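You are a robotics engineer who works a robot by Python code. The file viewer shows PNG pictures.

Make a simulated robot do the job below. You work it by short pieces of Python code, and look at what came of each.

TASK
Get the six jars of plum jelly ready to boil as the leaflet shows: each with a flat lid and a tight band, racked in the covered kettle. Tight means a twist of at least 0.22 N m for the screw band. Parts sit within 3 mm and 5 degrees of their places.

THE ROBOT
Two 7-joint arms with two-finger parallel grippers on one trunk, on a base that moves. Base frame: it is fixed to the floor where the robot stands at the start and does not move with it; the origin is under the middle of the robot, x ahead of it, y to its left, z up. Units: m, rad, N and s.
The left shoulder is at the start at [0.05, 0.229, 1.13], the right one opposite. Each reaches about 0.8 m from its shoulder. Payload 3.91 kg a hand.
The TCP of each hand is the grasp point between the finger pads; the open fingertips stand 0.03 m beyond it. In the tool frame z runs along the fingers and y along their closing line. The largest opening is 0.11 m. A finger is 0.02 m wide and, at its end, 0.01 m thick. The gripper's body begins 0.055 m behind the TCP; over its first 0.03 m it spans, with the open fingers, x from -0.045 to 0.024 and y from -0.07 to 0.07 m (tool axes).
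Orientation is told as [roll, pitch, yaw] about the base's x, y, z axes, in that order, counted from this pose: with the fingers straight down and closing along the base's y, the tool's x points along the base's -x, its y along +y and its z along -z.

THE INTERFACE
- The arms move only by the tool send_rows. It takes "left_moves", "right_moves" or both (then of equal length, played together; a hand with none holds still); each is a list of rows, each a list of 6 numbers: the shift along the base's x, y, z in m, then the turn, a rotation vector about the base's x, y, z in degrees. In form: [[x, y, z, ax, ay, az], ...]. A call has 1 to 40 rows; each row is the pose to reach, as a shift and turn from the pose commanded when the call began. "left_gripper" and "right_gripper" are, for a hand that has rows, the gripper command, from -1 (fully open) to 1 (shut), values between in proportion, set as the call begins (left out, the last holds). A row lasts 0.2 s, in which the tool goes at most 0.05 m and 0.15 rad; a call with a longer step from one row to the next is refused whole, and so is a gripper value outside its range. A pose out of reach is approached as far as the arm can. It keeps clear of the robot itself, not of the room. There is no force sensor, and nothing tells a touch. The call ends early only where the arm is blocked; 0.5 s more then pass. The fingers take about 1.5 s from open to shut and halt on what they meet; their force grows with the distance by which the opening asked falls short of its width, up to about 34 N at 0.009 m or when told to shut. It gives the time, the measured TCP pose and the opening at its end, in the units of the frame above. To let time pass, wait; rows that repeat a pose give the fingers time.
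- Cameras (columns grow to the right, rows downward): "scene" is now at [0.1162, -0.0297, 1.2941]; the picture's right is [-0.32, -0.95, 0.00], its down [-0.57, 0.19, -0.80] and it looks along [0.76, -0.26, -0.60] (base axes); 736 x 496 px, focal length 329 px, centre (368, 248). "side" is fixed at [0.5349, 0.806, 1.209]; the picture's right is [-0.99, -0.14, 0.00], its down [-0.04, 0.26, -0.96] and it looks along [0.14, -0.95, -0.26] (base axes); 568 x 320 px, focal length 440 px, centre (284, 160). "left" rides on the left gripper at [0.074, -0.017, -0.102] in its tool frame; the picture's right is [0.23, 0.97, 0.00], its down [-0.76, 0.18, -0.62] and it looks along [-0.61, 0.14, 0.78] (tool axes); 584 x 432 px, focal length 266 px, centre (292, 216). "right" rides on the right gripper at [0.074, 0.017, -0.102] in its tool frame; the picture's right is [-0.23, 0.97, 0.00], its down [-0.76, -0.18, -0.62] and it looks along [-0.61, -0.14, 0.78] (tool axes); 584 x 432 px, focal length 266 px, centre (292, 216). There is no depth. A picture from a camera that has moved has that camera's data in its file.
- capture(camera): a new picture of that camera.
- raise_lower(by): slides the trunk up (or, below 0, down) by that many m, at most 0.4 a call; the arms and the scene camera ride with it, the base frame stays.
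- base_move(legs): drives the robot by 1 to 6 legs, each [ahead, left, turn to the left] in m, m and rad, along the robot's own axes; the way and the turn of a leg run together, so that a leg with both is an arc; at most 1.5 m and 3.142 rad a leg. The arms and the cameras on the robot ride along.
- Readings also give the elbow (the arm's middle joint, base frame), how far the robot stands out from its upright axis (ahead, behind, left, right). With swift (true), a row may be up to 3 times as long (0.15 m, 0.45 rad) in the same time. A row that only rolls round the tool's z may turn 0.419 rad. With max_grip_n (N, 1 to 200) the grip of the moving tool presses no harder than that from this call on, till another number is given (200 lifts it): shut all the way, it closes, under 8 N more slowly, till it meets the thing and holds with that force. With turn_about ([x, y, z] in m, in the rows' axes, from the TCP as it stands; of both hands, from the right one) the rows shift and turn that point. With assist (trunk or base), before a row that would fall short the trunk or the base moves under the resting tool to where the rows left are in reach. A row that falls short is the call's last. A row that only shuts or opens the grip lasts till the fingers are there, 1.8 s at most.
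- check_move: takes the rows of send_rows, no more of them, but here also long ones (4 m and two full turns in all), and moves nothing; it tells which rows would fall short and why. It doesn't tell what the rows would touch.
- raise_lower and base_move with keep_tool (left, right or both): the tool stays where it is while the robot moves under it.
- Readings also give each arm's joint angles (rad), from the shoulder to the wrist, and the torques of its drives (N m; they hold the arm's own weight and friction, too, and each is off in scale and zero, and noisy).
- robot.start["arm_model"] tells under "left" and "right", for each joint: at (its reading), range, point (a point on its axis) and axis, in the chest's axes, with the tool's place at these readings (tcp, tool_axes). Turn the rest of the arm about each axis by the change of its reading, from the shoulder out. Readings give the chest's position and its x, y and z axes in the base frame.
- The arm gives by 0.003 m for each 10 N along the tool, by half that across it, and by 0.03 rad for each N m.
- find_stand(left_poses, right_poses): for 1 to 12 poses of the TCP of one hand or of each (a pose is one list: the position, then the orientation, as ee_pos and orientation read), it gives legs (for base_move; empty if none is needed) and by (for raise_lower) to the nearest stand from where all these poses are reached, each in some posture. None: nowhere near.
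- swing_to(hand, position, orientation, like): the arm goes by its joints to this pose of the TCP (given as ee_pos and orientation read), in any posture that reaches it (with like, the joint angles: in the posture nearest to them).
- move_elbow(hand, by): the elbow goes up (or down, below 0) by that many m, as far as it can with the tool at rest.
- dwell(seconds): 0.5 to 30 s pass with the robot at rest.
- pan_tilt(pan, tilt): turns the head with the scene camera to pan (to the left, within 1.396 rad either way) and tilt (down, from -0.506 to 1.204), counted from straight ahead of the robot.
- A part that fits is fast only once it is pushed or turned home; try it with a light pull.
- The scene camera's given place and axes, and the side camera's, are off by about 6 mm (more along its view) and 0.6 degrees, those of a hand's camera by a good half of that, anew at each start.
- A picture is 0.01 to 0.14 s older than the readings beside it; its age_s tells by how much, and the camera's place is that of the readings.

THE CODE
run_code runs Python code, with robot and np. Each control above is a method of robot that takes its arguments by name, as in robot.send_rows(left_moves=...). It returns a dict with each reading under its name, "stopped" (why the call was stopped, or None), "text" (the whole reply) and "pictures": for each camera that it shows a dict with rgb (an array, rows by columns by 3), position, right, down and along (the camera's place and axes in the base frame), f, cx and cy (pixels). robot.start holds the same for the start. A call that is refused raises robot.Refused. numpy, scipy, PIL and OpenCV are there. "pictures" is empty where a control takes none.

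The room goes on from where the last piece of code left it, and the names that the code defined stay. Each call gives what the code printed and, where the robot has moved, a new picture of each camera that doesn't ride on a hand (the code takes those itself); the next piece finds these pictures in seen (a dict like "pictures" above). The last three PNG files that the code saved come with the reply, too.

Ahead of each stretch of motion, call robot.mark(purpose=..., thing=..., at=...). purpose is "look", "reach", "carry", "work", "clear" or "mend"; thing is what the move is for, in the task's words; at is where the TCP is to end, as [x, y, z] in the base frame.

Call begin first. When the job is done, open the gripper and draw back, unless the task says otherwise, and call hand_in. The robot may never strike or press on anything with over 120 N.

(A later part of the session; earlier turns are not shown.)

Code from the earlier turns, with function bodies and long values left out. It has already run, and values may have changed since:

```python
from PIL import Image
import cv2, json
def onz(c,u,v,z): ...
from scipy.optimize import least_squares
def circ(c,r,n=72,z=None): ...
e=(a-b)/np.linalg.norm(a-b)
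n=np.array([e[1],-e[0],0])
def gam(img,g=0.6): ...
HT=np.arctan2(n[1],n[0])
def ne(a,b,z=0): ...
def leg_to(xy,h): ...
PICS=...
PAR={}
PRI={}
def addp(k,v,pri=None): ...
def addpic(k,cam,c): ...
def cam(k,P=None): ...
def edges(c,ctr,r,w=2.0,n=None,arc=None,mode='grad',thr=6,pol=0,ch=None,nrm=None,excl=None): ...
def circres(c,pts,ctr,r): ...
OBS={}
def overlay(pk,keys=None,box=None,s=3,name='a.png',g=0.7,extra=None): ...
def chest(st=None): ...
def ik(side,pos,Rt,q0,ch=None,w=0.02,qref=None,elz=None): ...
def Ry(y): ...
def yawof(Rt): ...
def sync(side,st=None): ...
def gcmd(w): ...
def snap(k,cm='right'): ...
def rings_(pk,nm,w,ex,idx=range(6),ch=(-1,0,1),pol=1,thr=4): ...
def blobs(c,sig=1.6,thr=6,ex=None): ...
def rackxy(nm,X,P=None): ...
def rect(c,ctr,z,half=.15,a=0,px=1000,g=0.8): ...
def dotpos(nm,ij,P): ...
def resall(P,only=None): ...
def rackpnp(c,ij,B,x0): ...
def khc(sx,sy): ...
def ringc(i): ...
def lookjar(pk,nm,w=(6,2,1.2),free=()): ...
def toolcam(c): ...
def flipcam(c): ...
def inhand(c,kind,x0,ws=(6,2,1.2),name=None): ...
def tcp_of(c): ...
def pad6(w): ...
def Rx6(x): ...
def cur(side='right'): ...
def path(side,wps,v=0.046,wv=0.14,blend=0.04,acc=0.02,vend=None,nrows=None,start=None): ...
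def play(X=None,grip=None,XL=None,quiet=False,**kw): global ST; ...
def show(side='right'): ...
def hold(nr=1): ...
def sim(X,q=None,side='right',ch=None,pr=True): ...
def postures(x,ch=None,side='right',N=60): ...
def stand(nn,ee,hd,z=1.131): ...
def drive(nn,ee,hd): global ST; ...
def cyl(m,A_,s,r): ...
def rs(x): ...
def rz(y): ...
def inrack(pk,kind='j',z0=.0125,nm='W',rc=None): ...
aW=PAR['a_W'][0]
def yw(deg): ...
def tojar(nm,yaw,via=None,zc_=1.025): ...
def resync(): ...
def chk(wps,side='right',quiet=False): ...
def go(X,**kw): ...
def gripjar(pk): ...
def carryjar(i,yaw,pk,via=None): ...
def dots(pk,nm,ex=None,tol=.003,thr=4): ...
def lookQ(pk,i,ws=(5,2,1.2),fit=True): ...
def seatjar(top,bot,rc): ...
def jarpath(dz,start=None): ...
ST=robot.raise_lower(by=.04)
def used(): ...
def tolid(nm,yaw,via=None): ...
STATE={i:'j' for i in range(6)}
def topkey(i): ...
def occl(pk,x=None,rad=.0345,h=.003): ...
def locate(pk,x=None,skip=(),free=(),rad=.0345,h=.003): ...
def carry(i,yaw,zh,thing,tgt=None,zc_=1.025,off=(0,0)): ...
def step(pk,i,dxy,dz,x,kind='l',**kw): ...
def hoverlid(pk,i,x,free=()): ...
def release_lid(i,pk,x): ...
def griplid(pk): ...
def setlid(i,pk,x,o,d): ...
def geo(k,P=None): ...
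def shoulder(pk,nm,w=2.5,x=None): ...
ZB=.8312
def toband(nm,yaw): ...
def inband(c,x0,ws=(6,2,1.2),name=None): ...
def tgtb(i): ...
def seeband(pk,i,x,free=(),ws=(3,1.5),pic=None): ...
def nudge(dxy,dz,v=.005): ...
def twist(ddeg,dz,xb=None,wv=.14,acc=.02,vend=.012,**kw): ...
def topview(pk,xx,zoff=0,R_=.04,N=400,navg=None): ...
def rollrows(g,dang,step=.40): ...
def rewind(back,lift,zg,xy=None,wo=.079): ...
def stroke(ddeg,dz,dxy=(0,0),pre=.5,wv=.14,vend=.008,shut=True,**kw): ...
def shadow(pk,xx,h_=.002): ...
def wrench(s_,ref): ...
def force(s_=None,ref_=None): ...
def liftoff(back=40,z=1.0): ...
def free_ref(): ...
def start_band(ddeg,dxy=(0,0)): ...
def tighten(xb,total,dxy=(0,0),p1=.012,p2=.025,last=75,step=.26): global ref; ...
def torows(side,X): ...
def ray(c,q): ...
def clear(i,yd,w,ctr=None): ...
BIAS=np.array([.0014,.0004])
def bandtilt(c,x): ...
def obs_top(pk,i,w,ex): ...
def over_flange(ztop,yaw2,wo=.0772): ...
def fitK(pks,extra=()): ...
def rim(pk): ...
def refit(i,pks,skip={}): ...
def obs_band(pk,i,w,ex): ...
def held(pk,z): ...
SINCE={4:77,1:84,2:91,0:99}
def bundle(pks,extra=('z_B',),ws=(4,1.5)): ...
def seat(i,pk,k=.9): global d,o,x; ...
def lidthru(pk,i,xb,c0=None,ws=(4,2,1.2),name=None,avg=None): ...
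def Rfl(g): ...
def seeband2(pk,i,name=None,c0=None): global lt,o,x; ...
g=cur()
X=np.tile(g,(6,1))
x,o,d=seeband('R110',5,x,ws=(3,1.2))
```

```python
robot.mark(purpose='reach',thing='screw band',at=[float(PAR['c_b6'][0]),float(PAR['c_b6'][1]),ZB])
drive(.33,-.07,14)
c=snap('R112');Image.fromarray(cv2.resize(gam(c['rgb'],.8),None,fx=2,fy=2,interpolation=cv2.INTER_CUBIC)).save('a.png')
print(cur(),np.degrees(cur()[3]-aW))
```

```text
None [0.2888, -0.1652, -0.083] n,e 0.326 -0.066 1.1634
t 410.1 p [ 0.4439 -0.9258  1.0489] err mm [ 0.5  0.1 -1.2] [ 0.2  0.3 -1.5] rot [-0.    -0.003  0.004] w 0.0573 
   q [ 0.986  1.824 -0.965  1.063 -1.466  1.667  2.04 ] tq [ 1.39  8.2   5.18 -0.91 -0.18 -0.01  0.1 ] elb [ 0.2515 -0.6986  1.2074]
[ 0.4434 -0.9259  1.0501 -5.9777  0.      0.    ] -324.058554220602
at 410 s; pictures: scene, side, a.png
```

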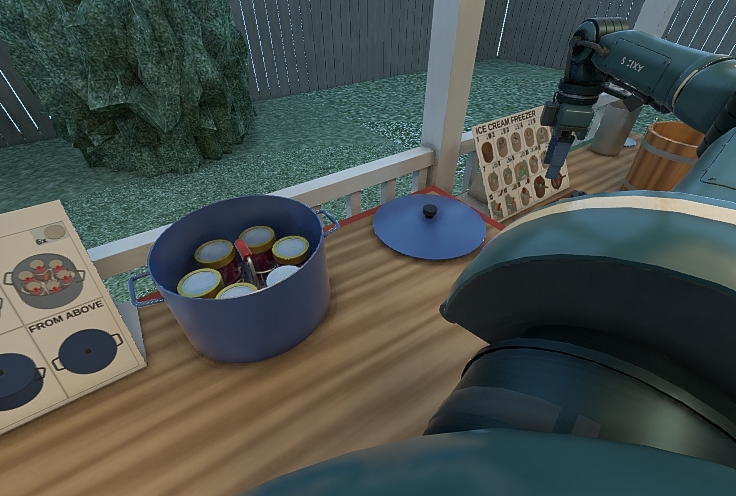

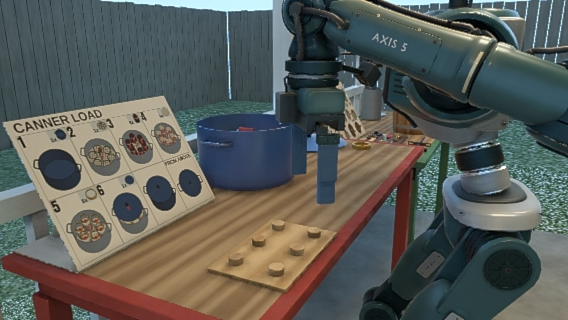

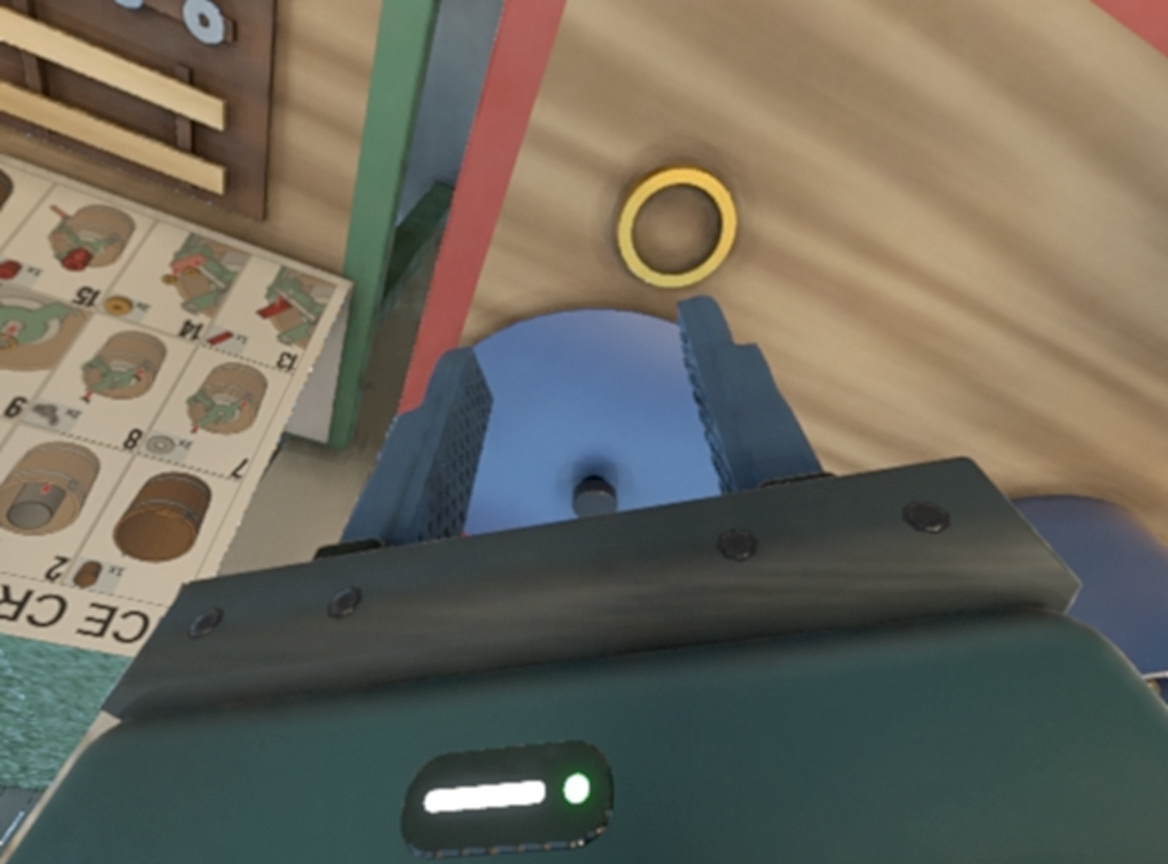

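```python
addpic('S7','scene',seen['scene'])
cc=cam('R112');ctr=onz(cc,np.array([339.,113.5]),.8151)[:2] if False else None
p0,d_=ray(cc,(339,113.6));ctr=(p0+d_*(.8151-p0[2])/d_[2])[:2];print(ctr)
for w in(3,1.5):
    ob=[(edges(cc,[*ctr,.8151],r_,w,thr=4),r_) for r_ in(.0285,.0361)]
    s=least_squares(lambda v:np.concatenate([circres(cc,p_,[*v,.8151],r_) for p_,r_ in ob]),ctr,loss='cauchy',f_scale=.3,x_scale=.001);ctr=s.x
print(ctr,np.median(np.abs(s.fun)),len(s.fun),PAR['c_b6']);PAR['c_b6']=ctr.copy()
g=cur();yb=yw(-240)
X=path('right',[[*ctr,.89,yb],[*ctr,ZB,yb]],v=.044,blend=.025,acc=.014,vend=.005);print(len(X));sim(X);go(X,grip=gcmd(.084))
c=snap('R113');x,er,npt=inband(c,np.array([0,0,-.016]),name='a.png');print(x,er,npt)
```

```text
[ 0.4678 -0.8646]
[ 0.4707 -0.8649] 0.1111450747081065 106 [ 0.4776 -0.8663]
18
q [ 0.9591  1.7237 -1.5952  1.2963 -1.2768  0.9984  0.7708] err 0.0 min elbow z 1.179 elb [ 0.2705 -0.7053  1.1788]
t 414.0 p [ 0.4721 -0.8649  0.8301] err mm [ 1.4 -0.  -1.1] [-0.6 -0.5 -1.9] rot [0.004 0.001 0.003] w 0.0842 
   q [ 0.923  1.719 -1.564  1.288 -1.265  1.     0.764] tq [ 1.99  8.8   3.96 -1.71 -0.09 -0.06  0.12] elb [ 0.2714 -0.7044  1.1771]
[ 0.002   0.001  -0.0146] 0.11 160
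at 414 s; pictures: scene, side, a.png
```

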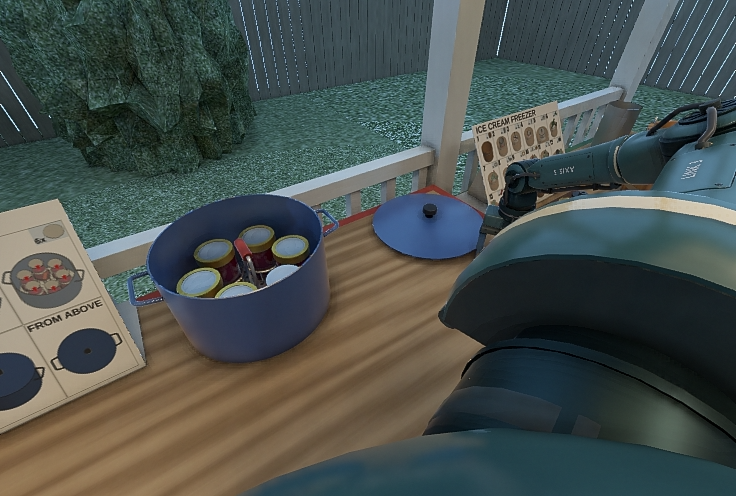

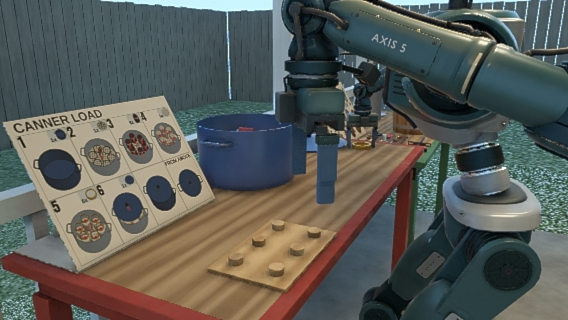

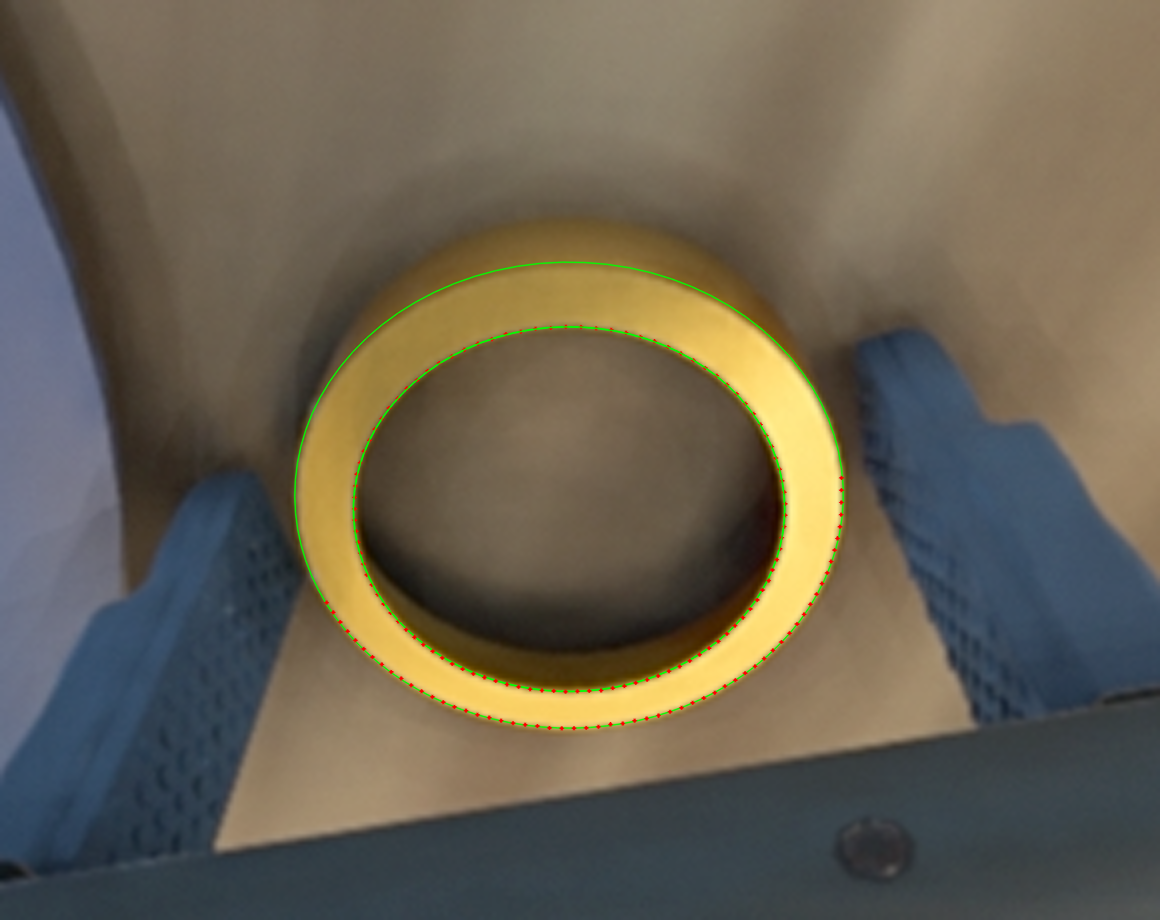

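```python
for yd in range(-55,-171,-10): print(yd,clear(3,yd,.0715),clear(3,yd,.0772))
print(tgtb(3)-ringc(3),PAR['c_N3']-PAR['c_Q3'])
g=cur();g[:2]+=(rz(g[3])@np.r_[x[0]*.9,x[1]*.6,0])[:2]
go(np.vstack([(g+cur())/2,g,g,g]),grip=1,max_grip_n=200,quiet=True);print(ST['right_width'])
c=snap('R113g');x,er,npt=inband(c,x,ws=(5,1.5));print(x,er,npt)
assert ST['right_width']<.0725
carry(3,yw(-70),.976,'screw band',tgt=tgtb(3)+BIAS,off=x)
ref=np.array(ST['right_joint torques'])
c=snap('R114');PRI['p_R114']=(np.zeros(6),np.array([.002]*3+[.003]*3));x,er,npt=inband(c,x,ws=(5,1.5));print(x,er,npt)
overlay('R114',s=2,name='a.png',extra=[circ([*PAR['c_N3'],.9064],.0333),circ([*PAR['c_K'],.969],.1427,200)]+[circ([*PAR['c_B%d'%i],.9083],.0285) for i in(0,1,2,4,5)])
```

```text
-55 [ 3.8  2.4  3.1 24.2] [ 1.   1.3  0.6 24.1]
-65 [ 3.9 10.5  2.1 24.7] [ 1.1 10.8  0.5 24.6]
-75 [ 3.7 19.4  9.4 17. ] [ 0.9 20.1  8.7 16.3]
-85 [ 4.5 26.7 17.8 10.4] [ 1.8 26.4 17.5  8.9]
-95 [ 6.3 32.9 26.2  5.4] [ 3.7 33.3 25.9  3.3]
-105 [ 9.1 39.3 32.4  3. ] [ 6.6 40.2 32.7  0.3]
-115 [12.7 45.8 38.8  3.6] [10.5 47.1 39.6  0.7]
-125 [17.3 52.  45.2  3.6] [15.3 53.7 46.5  0.8]
-135 [22.8 52.3 51.5  3. ] [21.  54.  53.1  0.3]
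-145 [29.  46.  55.4  5.4] [27.5 47.3 57.   3.2]
-155 [29.9 39.6 49.1  6. ] [28.5 40.5 50.4  3.9]
-165 [23.6 33.1 42.7  3.4] [21.8 33.6 43.4  0.7]
[0.0006 0.0001] [ 0.     -0.0007]
0.0709
[ 0.0009 -0.0001 -0.0143] 0.09 140
rows 29
t 422.1 p [ 0.7442 -0.4681  0.9754] err mm [ 2.   0.1 -0.6] [ 0.4  0.7 -1.3] rot [-0.004  0.002 -0.003] w 0.0709 
   q [ 1.292  0.878 -1.197  1.707 -1.73   1.754 -0.897] tq [13.2   1.25  5.99  0.35 -0.05 -0.05  0.06] elb [ 0.5048 -0.6426  1.1138]
[ 0.0006  0.     -0.0138] 0.18 136
at 422 s; pictures: scene, side, a.png
```

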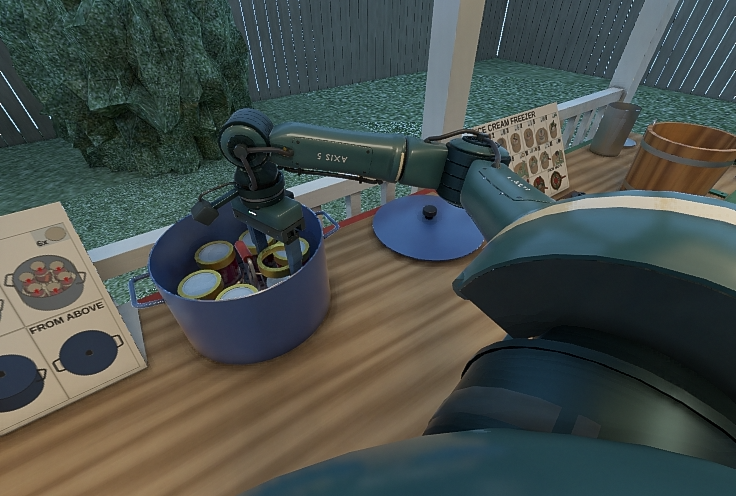

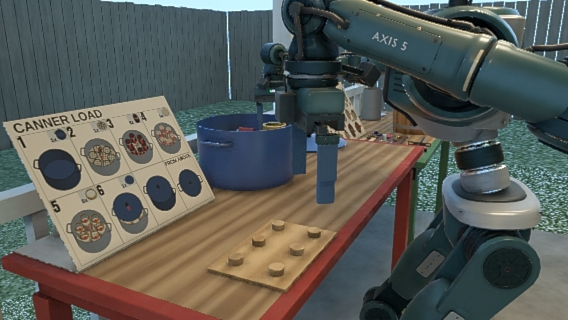

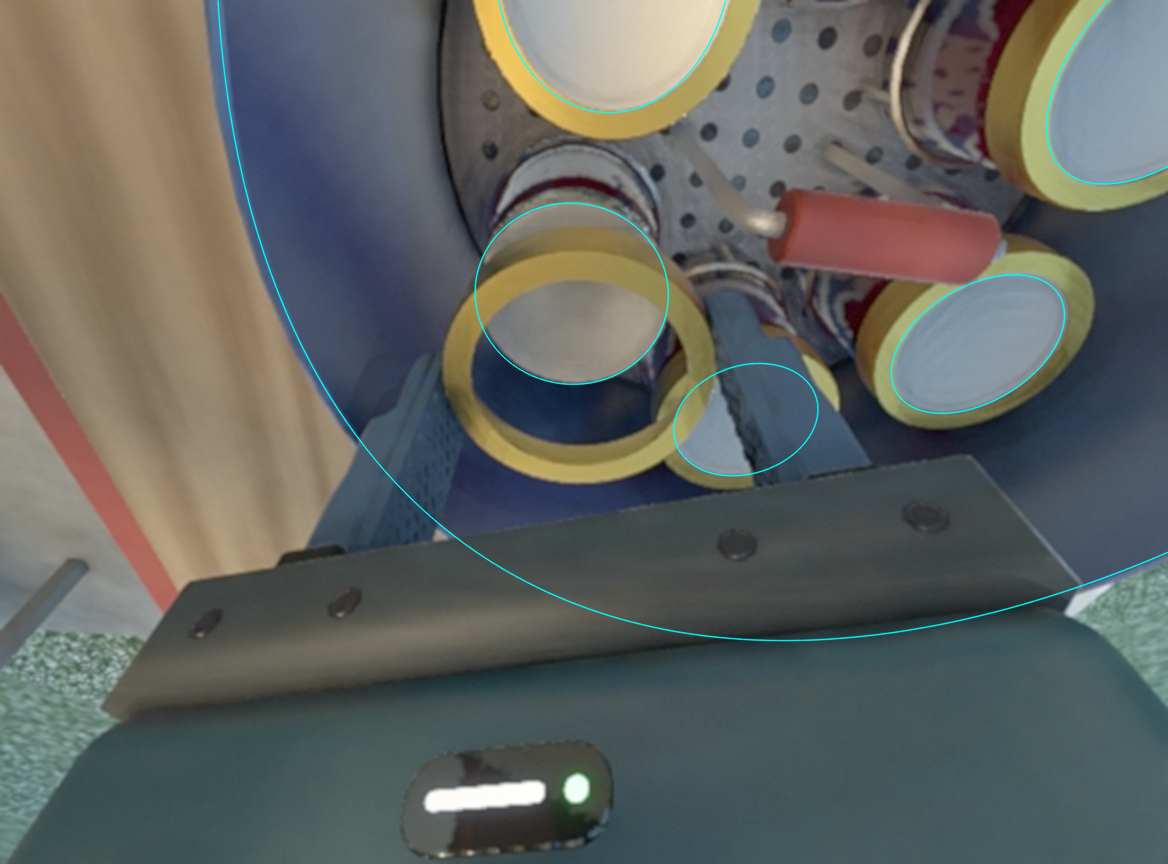

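```python
p,Rt=locate('R114',x,skip=(3,),rad=.0375,h=.016);o=p+Rt@x
L=lidthru('R114',3,x,ws=(2.5,1.2));print(o,L,PAR['c_N3'],tgtb(3))
T3=.5*L[0]+.5*tgtb(3);d=o[:2]-T3;print(d*1e3)
g=cur();a=g.copy();a[:2]-=d;a[2]-=.012;b=a.copy();b[2]=g[2]+(.9262-o[2])
go(path('right',[a,b],v=.012,acc=.004,vend=.003,blend=.004))
ref=np.array(ST['right_joint torques'])
x,o,d=seeband('R115',3,x);L=lidthru('R115',3,x,ws=(2.5,1.2),name='a.png');print(L,(o[:2]-L[0])*1e3)
```

```text
located by dots 17 rim 15 tops [45, 0, 46, 0, 29] tcp-cmd [ 1.2  1.  -1.2] pose corr [-0.9742  0.2946 -0.1659 -0.4721  0.8695 -2.5529]
[ 0.7434 -0.4679  0.9611] (array([ 0.7409, -0.4697]), 99, 0.08) [ 0.7407 -0.4698] [ 0.7407 -0.4695]
[2.6059 1.6958]
t 423.7 p [ 0.7407 -0.4689  0.9401] err mm [ 1.1  1.  -1. ] [-1.   2.1 -1.3] rot [-0.004  0.002 -0.003] w 0.0709 
   q [ 1.227  0.89  -1.222  1.717 -1.773  1.682 -0.901] tq [12.52  1.54  5.79  0.48 -0.11 -0.11  0.08] elb [ 0.5004 -0.6434  1.1006]
  located by dots 17 rim 17 tops [0, 0, 44, 0, 16] tcp-cmd [-0.2  1.5 -1.2] pose corr [-0.8953  0.544   0.5528 -0.3874  1.6036 -1.2249]
band in hand [ 0.0008  0.     -0.0142] 0.18 136 off mm [-1.3201  0.3123] top z 0.9258 w 0.0709 tilt [0.002 0.004]
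(array([ 0.7411, -0.4692]), 93, 0.08) [-1.6865 -0.0265]
at 424 s; pictures: scene, side, a.png
```

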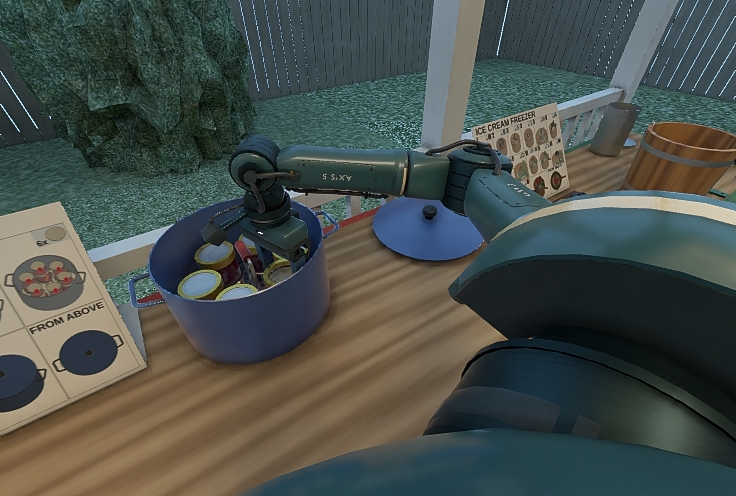

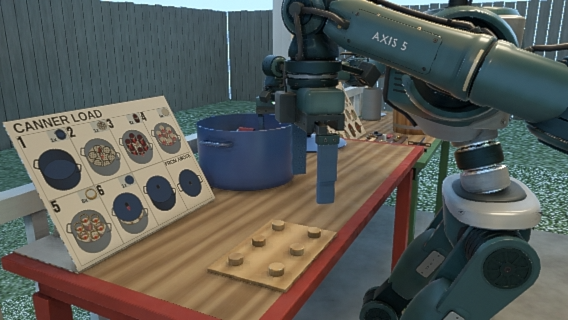

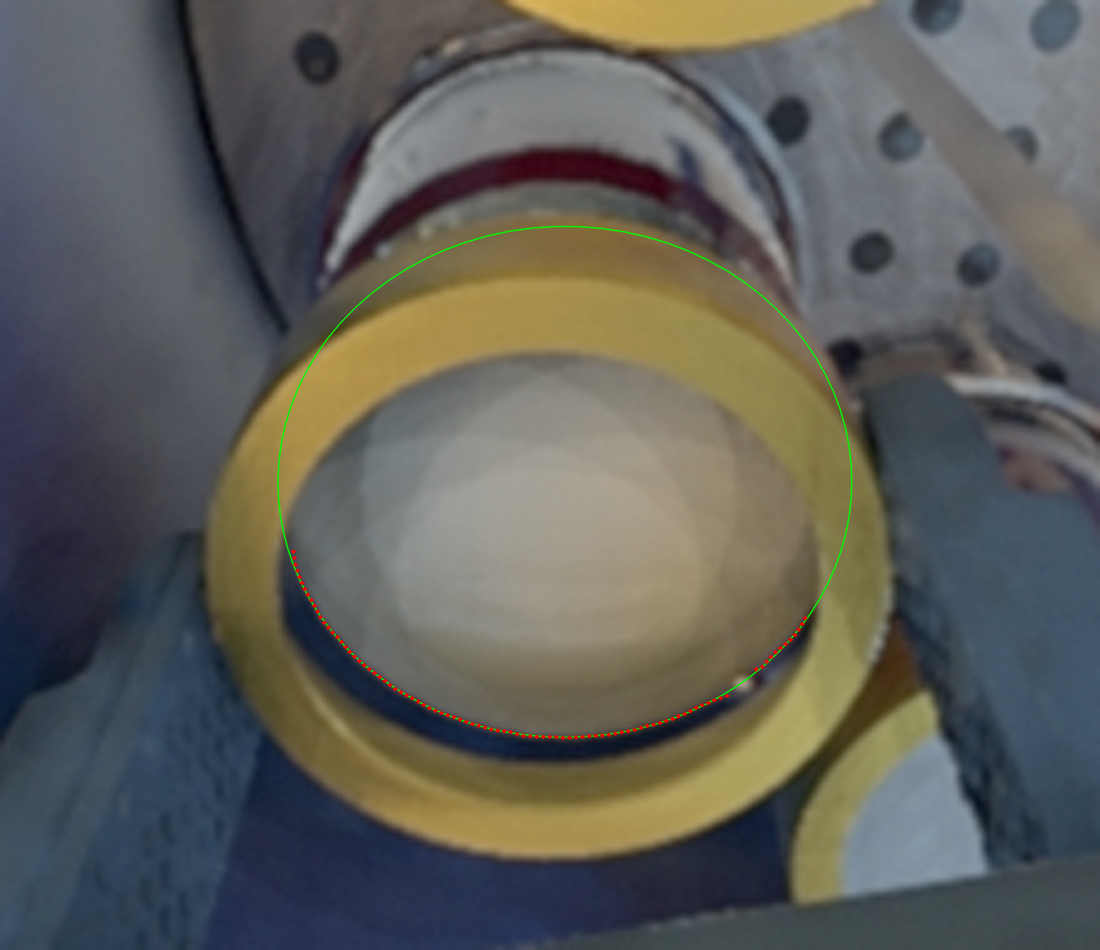

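```python
nudge(np.array([.0013,0]),-.002)
x,o,d=seeband('R116',3,x);L=lidthru('R116',3,x,ws=(2.5,1.2));d=o[:2]-L[0];print(L,d*1e3)
assert np.linalg.norm(d)<.0016
g=cur();nudge(-d*(.5 if np.linalg.norm(d)>.001 else 0),(.9149-x[2]-.0025)-g[2]);show();force()
x,o,d=seeband('R117',3,x)
assert .9125<o[2]<.9168,'band not down on the thread'
robot.mark(purpose='work',thing='screw band',at=[float(tgtb(3)[0]),float(tgtb(3)[1]),.939])
start_band(-84)
x,o,d=seeband('R118',3,x);print(o,ringc(3),ST["right joints allow a turn about the tool's z of"])
assert ST['right_width']>.0695 and o[2]<.9158
over_flange(.9138,cur()[3]+ST['right_joint angles'][6]+2.80)
x,o,d=seeband('R119',3,np.array([0,0,-.034]),ws=(6,2,1.2),pic='a.png');print(o,ringc(3),ST["right joints allow a turn about the tool's z of"])
```

```text
located by dots 19 rim 16 tops [0, 0, 45, 0, 16] tcp-cmd [-0.4  1.3 -1.5] pose corr [-1.237  -0.7756  0.4747  0.555   1.576  -1.3864]
band in hand [ 0.0008  0.     -0.0142] 0.19 137 off mm [-0.1753  0.0907] top z 0.9233 w 0.0709 tilt [0.001 0.006]
(array([ 0.7411, -0.4692]), 96, 0.1) [-0.5241 -0.2858]
t 425.5 p [ 0.7444 -0.4684  0.9283] err mm [3.5 1.5 1.7] [2.8 0.9 1.7] rot [-0.004 -0.    -0.001] w 0.0709 
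   q [ 1.208  0.881 -1.23   1.695 -1.792  1.656 -0.913] tq [11.08  1.56  4.43 -0.13 -0.3  -0.34  0.04] elb [ 0.498  -0.6444  1.098 ]
   force [ 1.59 -0.11 -4.75  0.04] tq7 net -0.027
  located by dots 17 rim 13 tops [0, 0, 46, 0, 0] tcp-cmd [ 1.5  1.3 -0.8] pose corr [-1.4477 -0.2662  0.9529 -0.2119  3.6605 -0.2632]
band in hand [ 0.0008  0.     -0.0143] 0.16 137 off mm [1.786  0.0259] top z 0.9115 w 0.0709 tilt [-0.002  0.004]
Traceback (most recent call last):
  File "code145", line 6, in <module>
    assert .9125<o[2]<.9168,'band not down on the thread'
           ^^^^^^^^^^^^^^^^
AssertionError: band not down on the thread
at 426 s; pictures: scene, side
```

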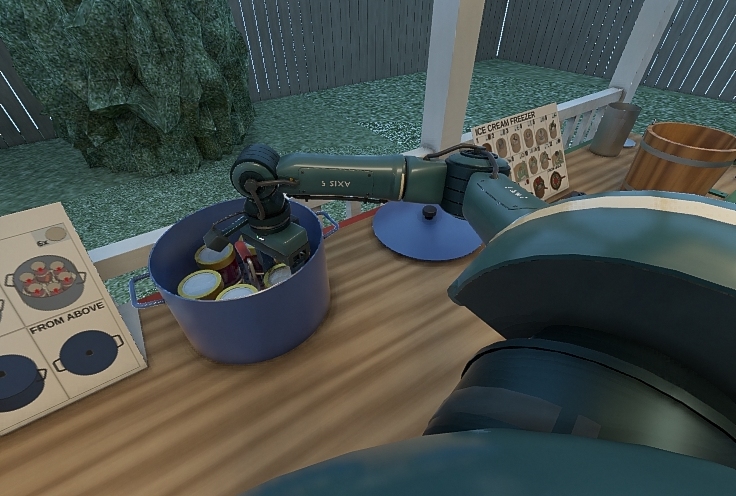

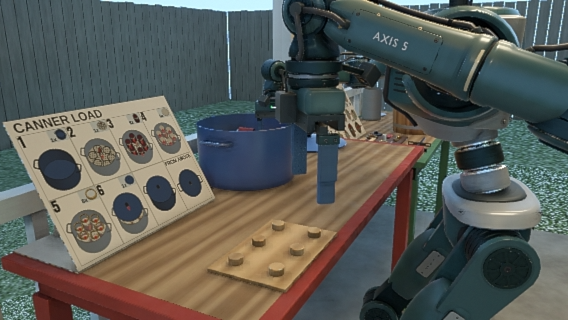

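```python
print(bandtilt(PICS['R117'][1],x))
overlay('R117',s=2,name='a.png')
Image.fromarray(np.hstack([shadow(k,inband(PICS[k][1],np.array([0,0,-.0145]),ws=(4,2,1.2))[0],.007) for k in('R80','R94','R117')])).save('b.png')
```

```text
(array([  1.6,   0.2, -15.6]), array([-0.3, -0.8]), 0.19, 150)
at 426 s; pictures: a.png, b.png
```

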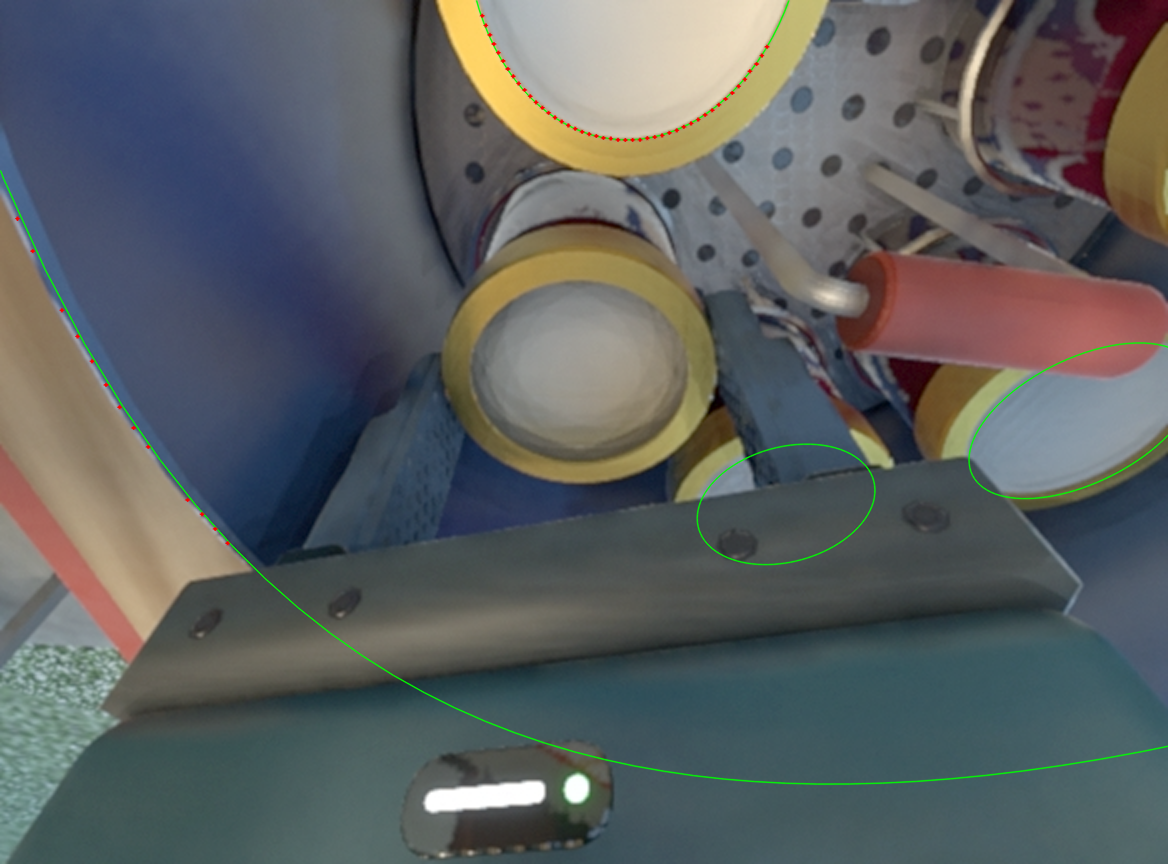

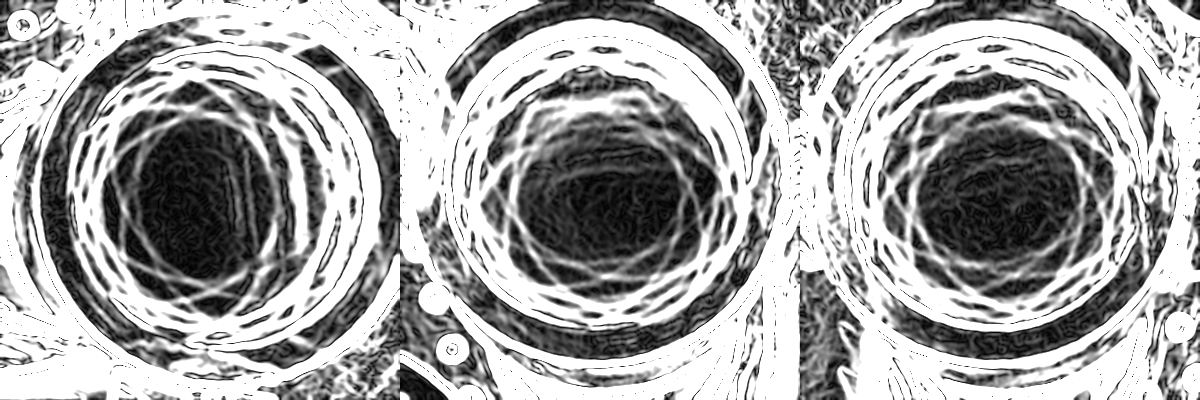

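```python
def rim(pk):
    OBS[(pk,('K','Ki'))]=(np.zeros((0,2)),1.);return 0
p,Rt=locate('R117',x,skip=(3,),rad=.0375,h=.016);print(p+Rt@x,ringc(3))
robot.mark(purpose='work',thing='screw band',at=[float(tgtb(3)[0]),float(tgtb(3)[1]),.939])
start_band(-84,dxy=(-.001,0))
x,o,d=seeband('R118',3,x);print(o,ringc(3),ST["right joints allow a turn about the tool's z of"])
assert ST['right_width']>.0695 and o[2]<.9158
over_flange(.9138,cur()[3]+ST['right_joint angles'][6]+2.80)
x,o,d=seeband('R119',3,np.array([0,0,-.034]),ws=(6,2,1.2),pic='a.png');print(o,ringc(3),ST["right joints allow a turn about the tool's z of"])
```

```text
located by dots 17 rim 0 tops [0, 0, 47, 0, 0] tcp-cmd [1.4 1.7 1.1] pose corr [-1.3843  0.6099 -0.794  -0.1564  1.4892 -0.5848]
[ 0.7424 -0.4691  0.9134] [ 0.7401 -0.4697]
t 428.6 p [ 0.7424 -0.469   0.9268] err mm [2.5 0.9 2.7] [ 1.7 -0.7  0.8] rot [0.001 0.002 0.007] w 0.0709 
   q [ 1.171  0.88  -1.175  1.702 -1.808  1.684  0.539] tq [ 9.39  1.61  3.87  0.16 -0.38 -0.4   0.16] elb [ 0.4971 -0.6396  1.0894]
   force [ 1.92 -0.01 -7.69 -0.08] tq7 net 0.093
  located by dots 10 rim 0 tops [0, 0, 54, 45, 0] tcp-cmd [ 2.4 -0.6  2.8] pose corr [ 0.6538 -0.4235  0.1376 -0.5229  2.589  -4.5736]
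band in hand [ 0.0005  0.     -0.0137] 0.14 135 off mm [ 1.119 -1.06 ] top z 0.9133 w 0.0709 tilt [ 0.001 -0.001]
[ 0.7418 -0.4706  0.9133] [ 0.7401 -0.4697] [2.443, -3.491]
t 432.6 p [ 0.7407 -0.4708  0.9466] err mm [ 0.8 -0.9 -1.2] [ 1.3 -0.1 -2.6] rot [-0.004 -0.009  0.003] w 0.0573 
   q [ 1.314  0.911 -1.311  1.726 -1.724  1.644 -2.77 ] tq [12.75  1.77  6.11 -0.05  0.02 -0.01  0.03] elb [ 0.4974 -0.6482  1.117 ]
  located by dots 6 rim 0 tops [0, 0, 23, 20, 0] tcp-cmd [ 0.4 -0.1 -2.2] pose corr [-0.6384 -0.438  -0.1149  0.7949  0.0237 -4.2017]
band in hand [ 0.0004  0.0002 -0.0329] 0.16 108 off mm [ 0.0988 -0.3453] top z 0.9127 w 0.0573 tilt [-0.006  0.006]
[ 0.7408 -0.4699  0.9127] [ 0.7401 -0.4697] [5.76, -0.175]
at 433 s; pictures: scene, side, a.png
```

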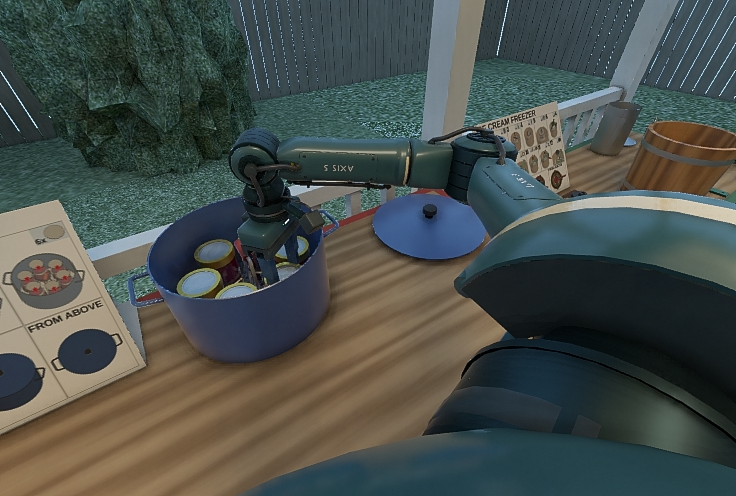

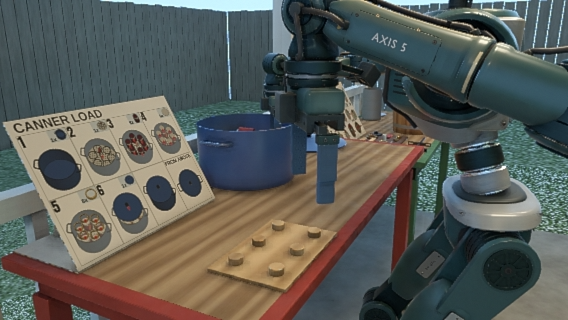

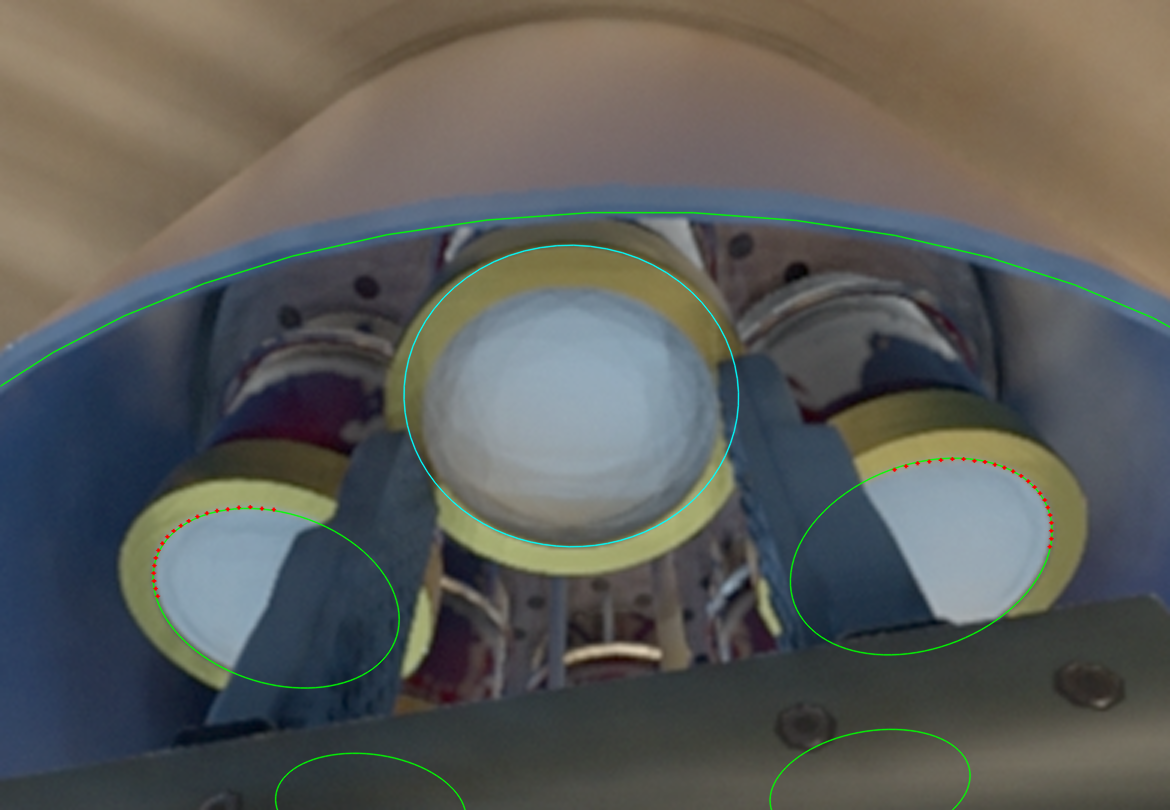

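```python
tighten(x,324,dxy=.7*(ringc(3)-o[:2]),p2=.026)
x,o,d=seeband('R120',3,np.array([0,0,-.030]),ws=(5,2,1.2),pic='a.png');print(o,ringc(3))
```

```text
rows 5 18 12
t 440.0 p [ 0.741  -0.4683  0.9378] err mm [ 1.2  1.1 24.8] [ 1.2  2.4 22.9] rot [ 0.003 -0.011  0.016] w 0.0572 
   q [ 1.049  0.833 -0.972  1.707 -1.892  1.791  2.819] tq [-8.78  0.46 -8.12 -3.23 -0.41 -1.64  0.45] elb [ 0.5012 -0.6346  1.0652]
   force [  7.94   4.24 -52.08  -0.41] tq7 net 0.383
  located by dots 5 rim 0 tops [0, 0, 0, 63, 36] tcp-cmd [ 2.1  1.  24.2] pose corr [-1.9033  0.7855  0.5381  0.3722  0.5496 -1.2069]
band in hand [ 0.0009 -0.0006 -0.0301] 0.27 110 off mm [2.5424 1.6032] top z 0.9072 w 0.0572 tilt [-0.01  -0.002]
[ 0.7433 -0.4679  0.9072] [ 0.7401 -0.4697]
at 440 s; pictures: scene, side, a.png
```

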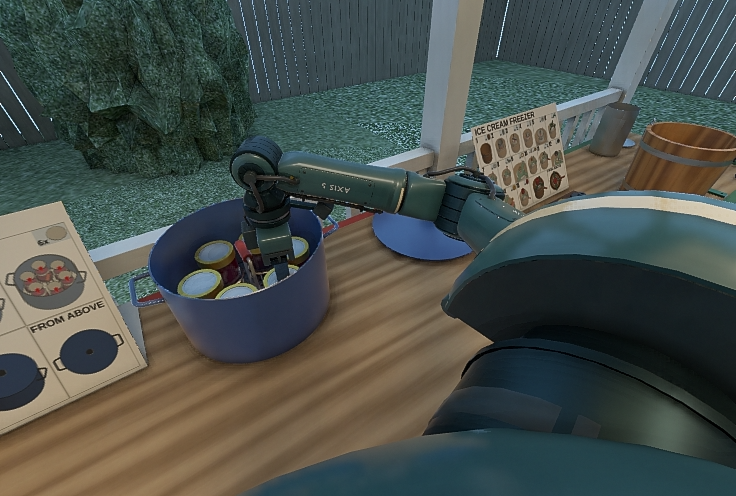

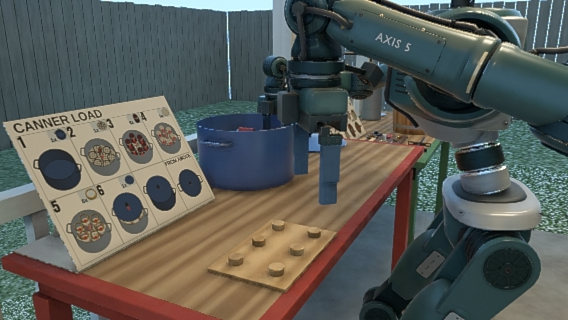

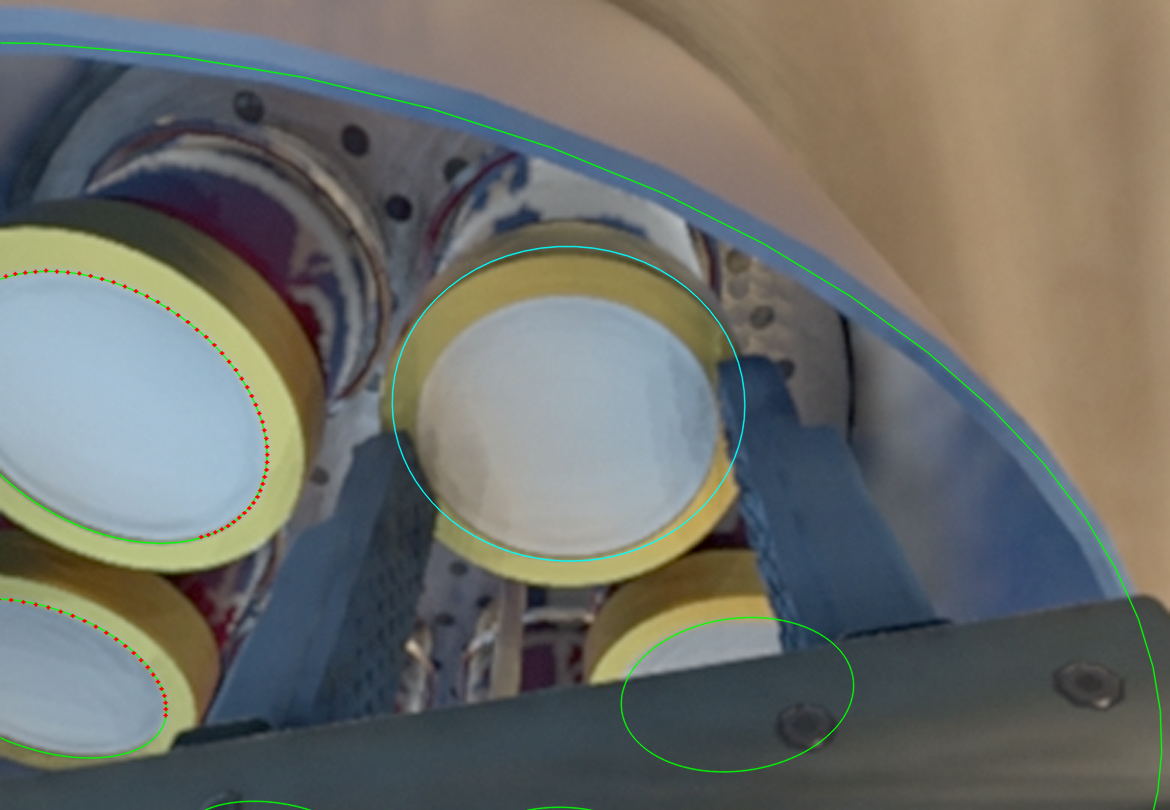

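```python
g=cur();X=np.tile(g,(7,1));f_=np.array([.4,.8,1,1,1,1,1]);X[:,0]-=.0032*f_;X[:,1]-=.0022*f_;X[:,3]-=np.radians(8)*np.array([0,.08,.25,.5,.75,.92,1])
go(X);force()
x,o,d=seeband('R121',3,x,ws=(3,1.2),pic='a.png');print(o,ringc(3))
```

```text
t 441.6 p [ 0.7397 -0.4706  0.9385] err mm [ 3.1  1.  25.5] [ 3.   2.8 22.7] rot [ 0.007 -0.016  0.015] w 0.0572 
   q [ 1.033  0.84  -0.953  1.716 -1.895  1.791  2.953] tq [-9.49  1.84 -8.51 -3.19 -0.3  -0.62  0.4 ] elb [ 0.4937 -0.6341  1.0614]
   force [  3.51   1.72 -51.37  -0.36] tq7 net 0.333
  located by dots 2 rim 0 tops [0, 0, 0, 46, 24] tcp-cmd [ 3.9  1.1 24.4] pose corr [-1.2029 -0.5222  0.5063  1.3552  0.0927 -0.5445]
band in hand [ 0.0011 -0.0006 -0.0303] 0.26 104 off mm [ 1.4588 -0.3587] top z 0.9072 w 0.0572 tilt [-0.015 -0.008]
[ 0.7422 -0.4699  0.9072] [ 0.7401 -0.4697]
at 442 s; pictures: scene, side, a.png
```

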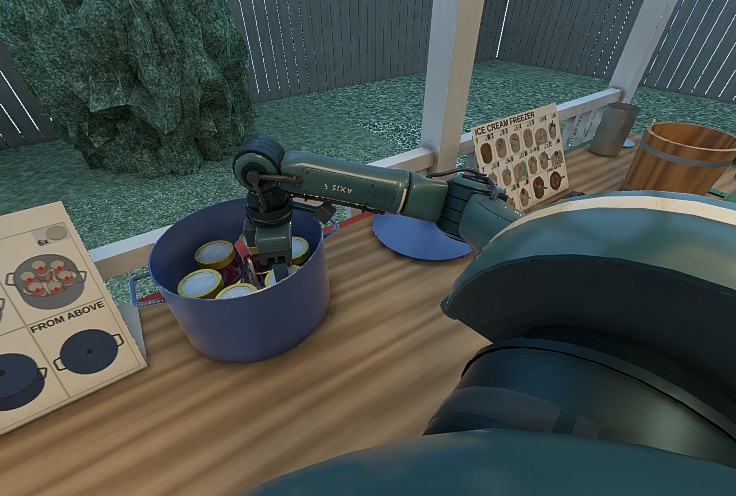

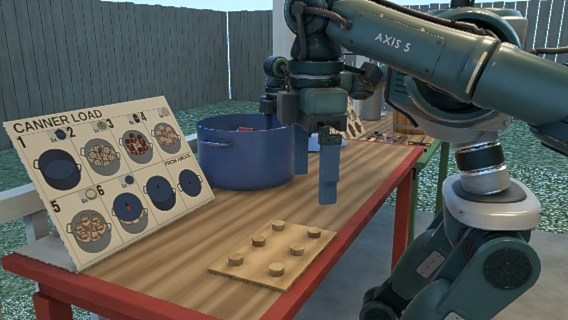

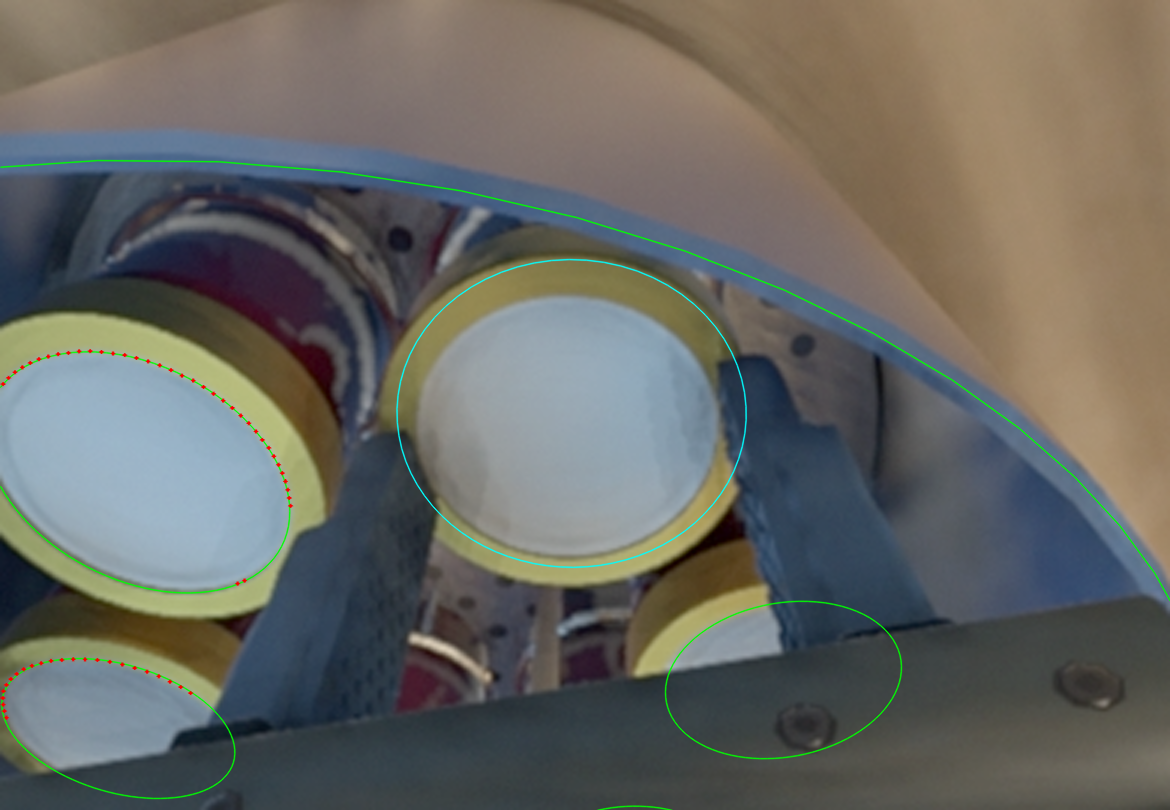

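```python
g=cur();off=(rz(g[3])@np.r_[x[:2],0])[:2];tg=ringc(3)+[.0005,0]-np.array([.0008,.0003])-off;print(g,tg,off)
robot.mark(purpose='clear',thing='screw band',at=[float(tg[0]),float(tg[1]),1.07])
a=g.copy();a[:2]=tg;a[2]=.940;a2=a.copy();a2[2]=.95;b=a.copy();b[2]=1.07;b[3]+=np.radians(8)
go(path('right',[a,a2,b],v=.035,acc=.006,vend=.02,blend=.002))
STATE[3]='b';addp('c_B3',np.array([.741,-.4698]));SINCE[3]=122
c=snap('R122');av=np.mean([robot.capture(camera='right')['pictures']['right']['rgb'].astype(float) for _ in range(6)],0);c['rgb']=np.round(av).astype(np.uint8)
locate('R122',skip=(3,));refit(3,['R122']);overlay('R122',s=2,name='b.png')
```

```text
[ 0.7366 -0.4716  0.913  -5.4651  0.      0.    ] [ 0.7387 -0.4703] [0.0012 0.0003]
t 444.3 p [ 0.741  -0.4696  1.0677] err mm [ 2.3  0.7 -2.3] [ 3.2 -0.6 -3.5] rot [ 0.002 -0.005 -0.001] w 0.0571 
   q [ 1.539  0.878 -1.23   1.677 -1.56   1.881  2.899] tq [12.56 -0.08  5.64 -0.76 -0.14 -0.09  0.05] elb [ 0.5148 -0.6441  1.1624]
  located by dots 21 rim 0 tops [0, 25, 18, 39, 31] tcp-cmd [ 1.9 -0.5 -3.3] pose corr [-0.5869 -0.831  -0.6357  1.1756  1.9096 -2.6017]
3 [ 0.7404 -0.4703] off ring mm [ 0.276  -0.5927] [0.2027 0.1879] [39]
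at 444 s; pictures: scene, side, b.png
```

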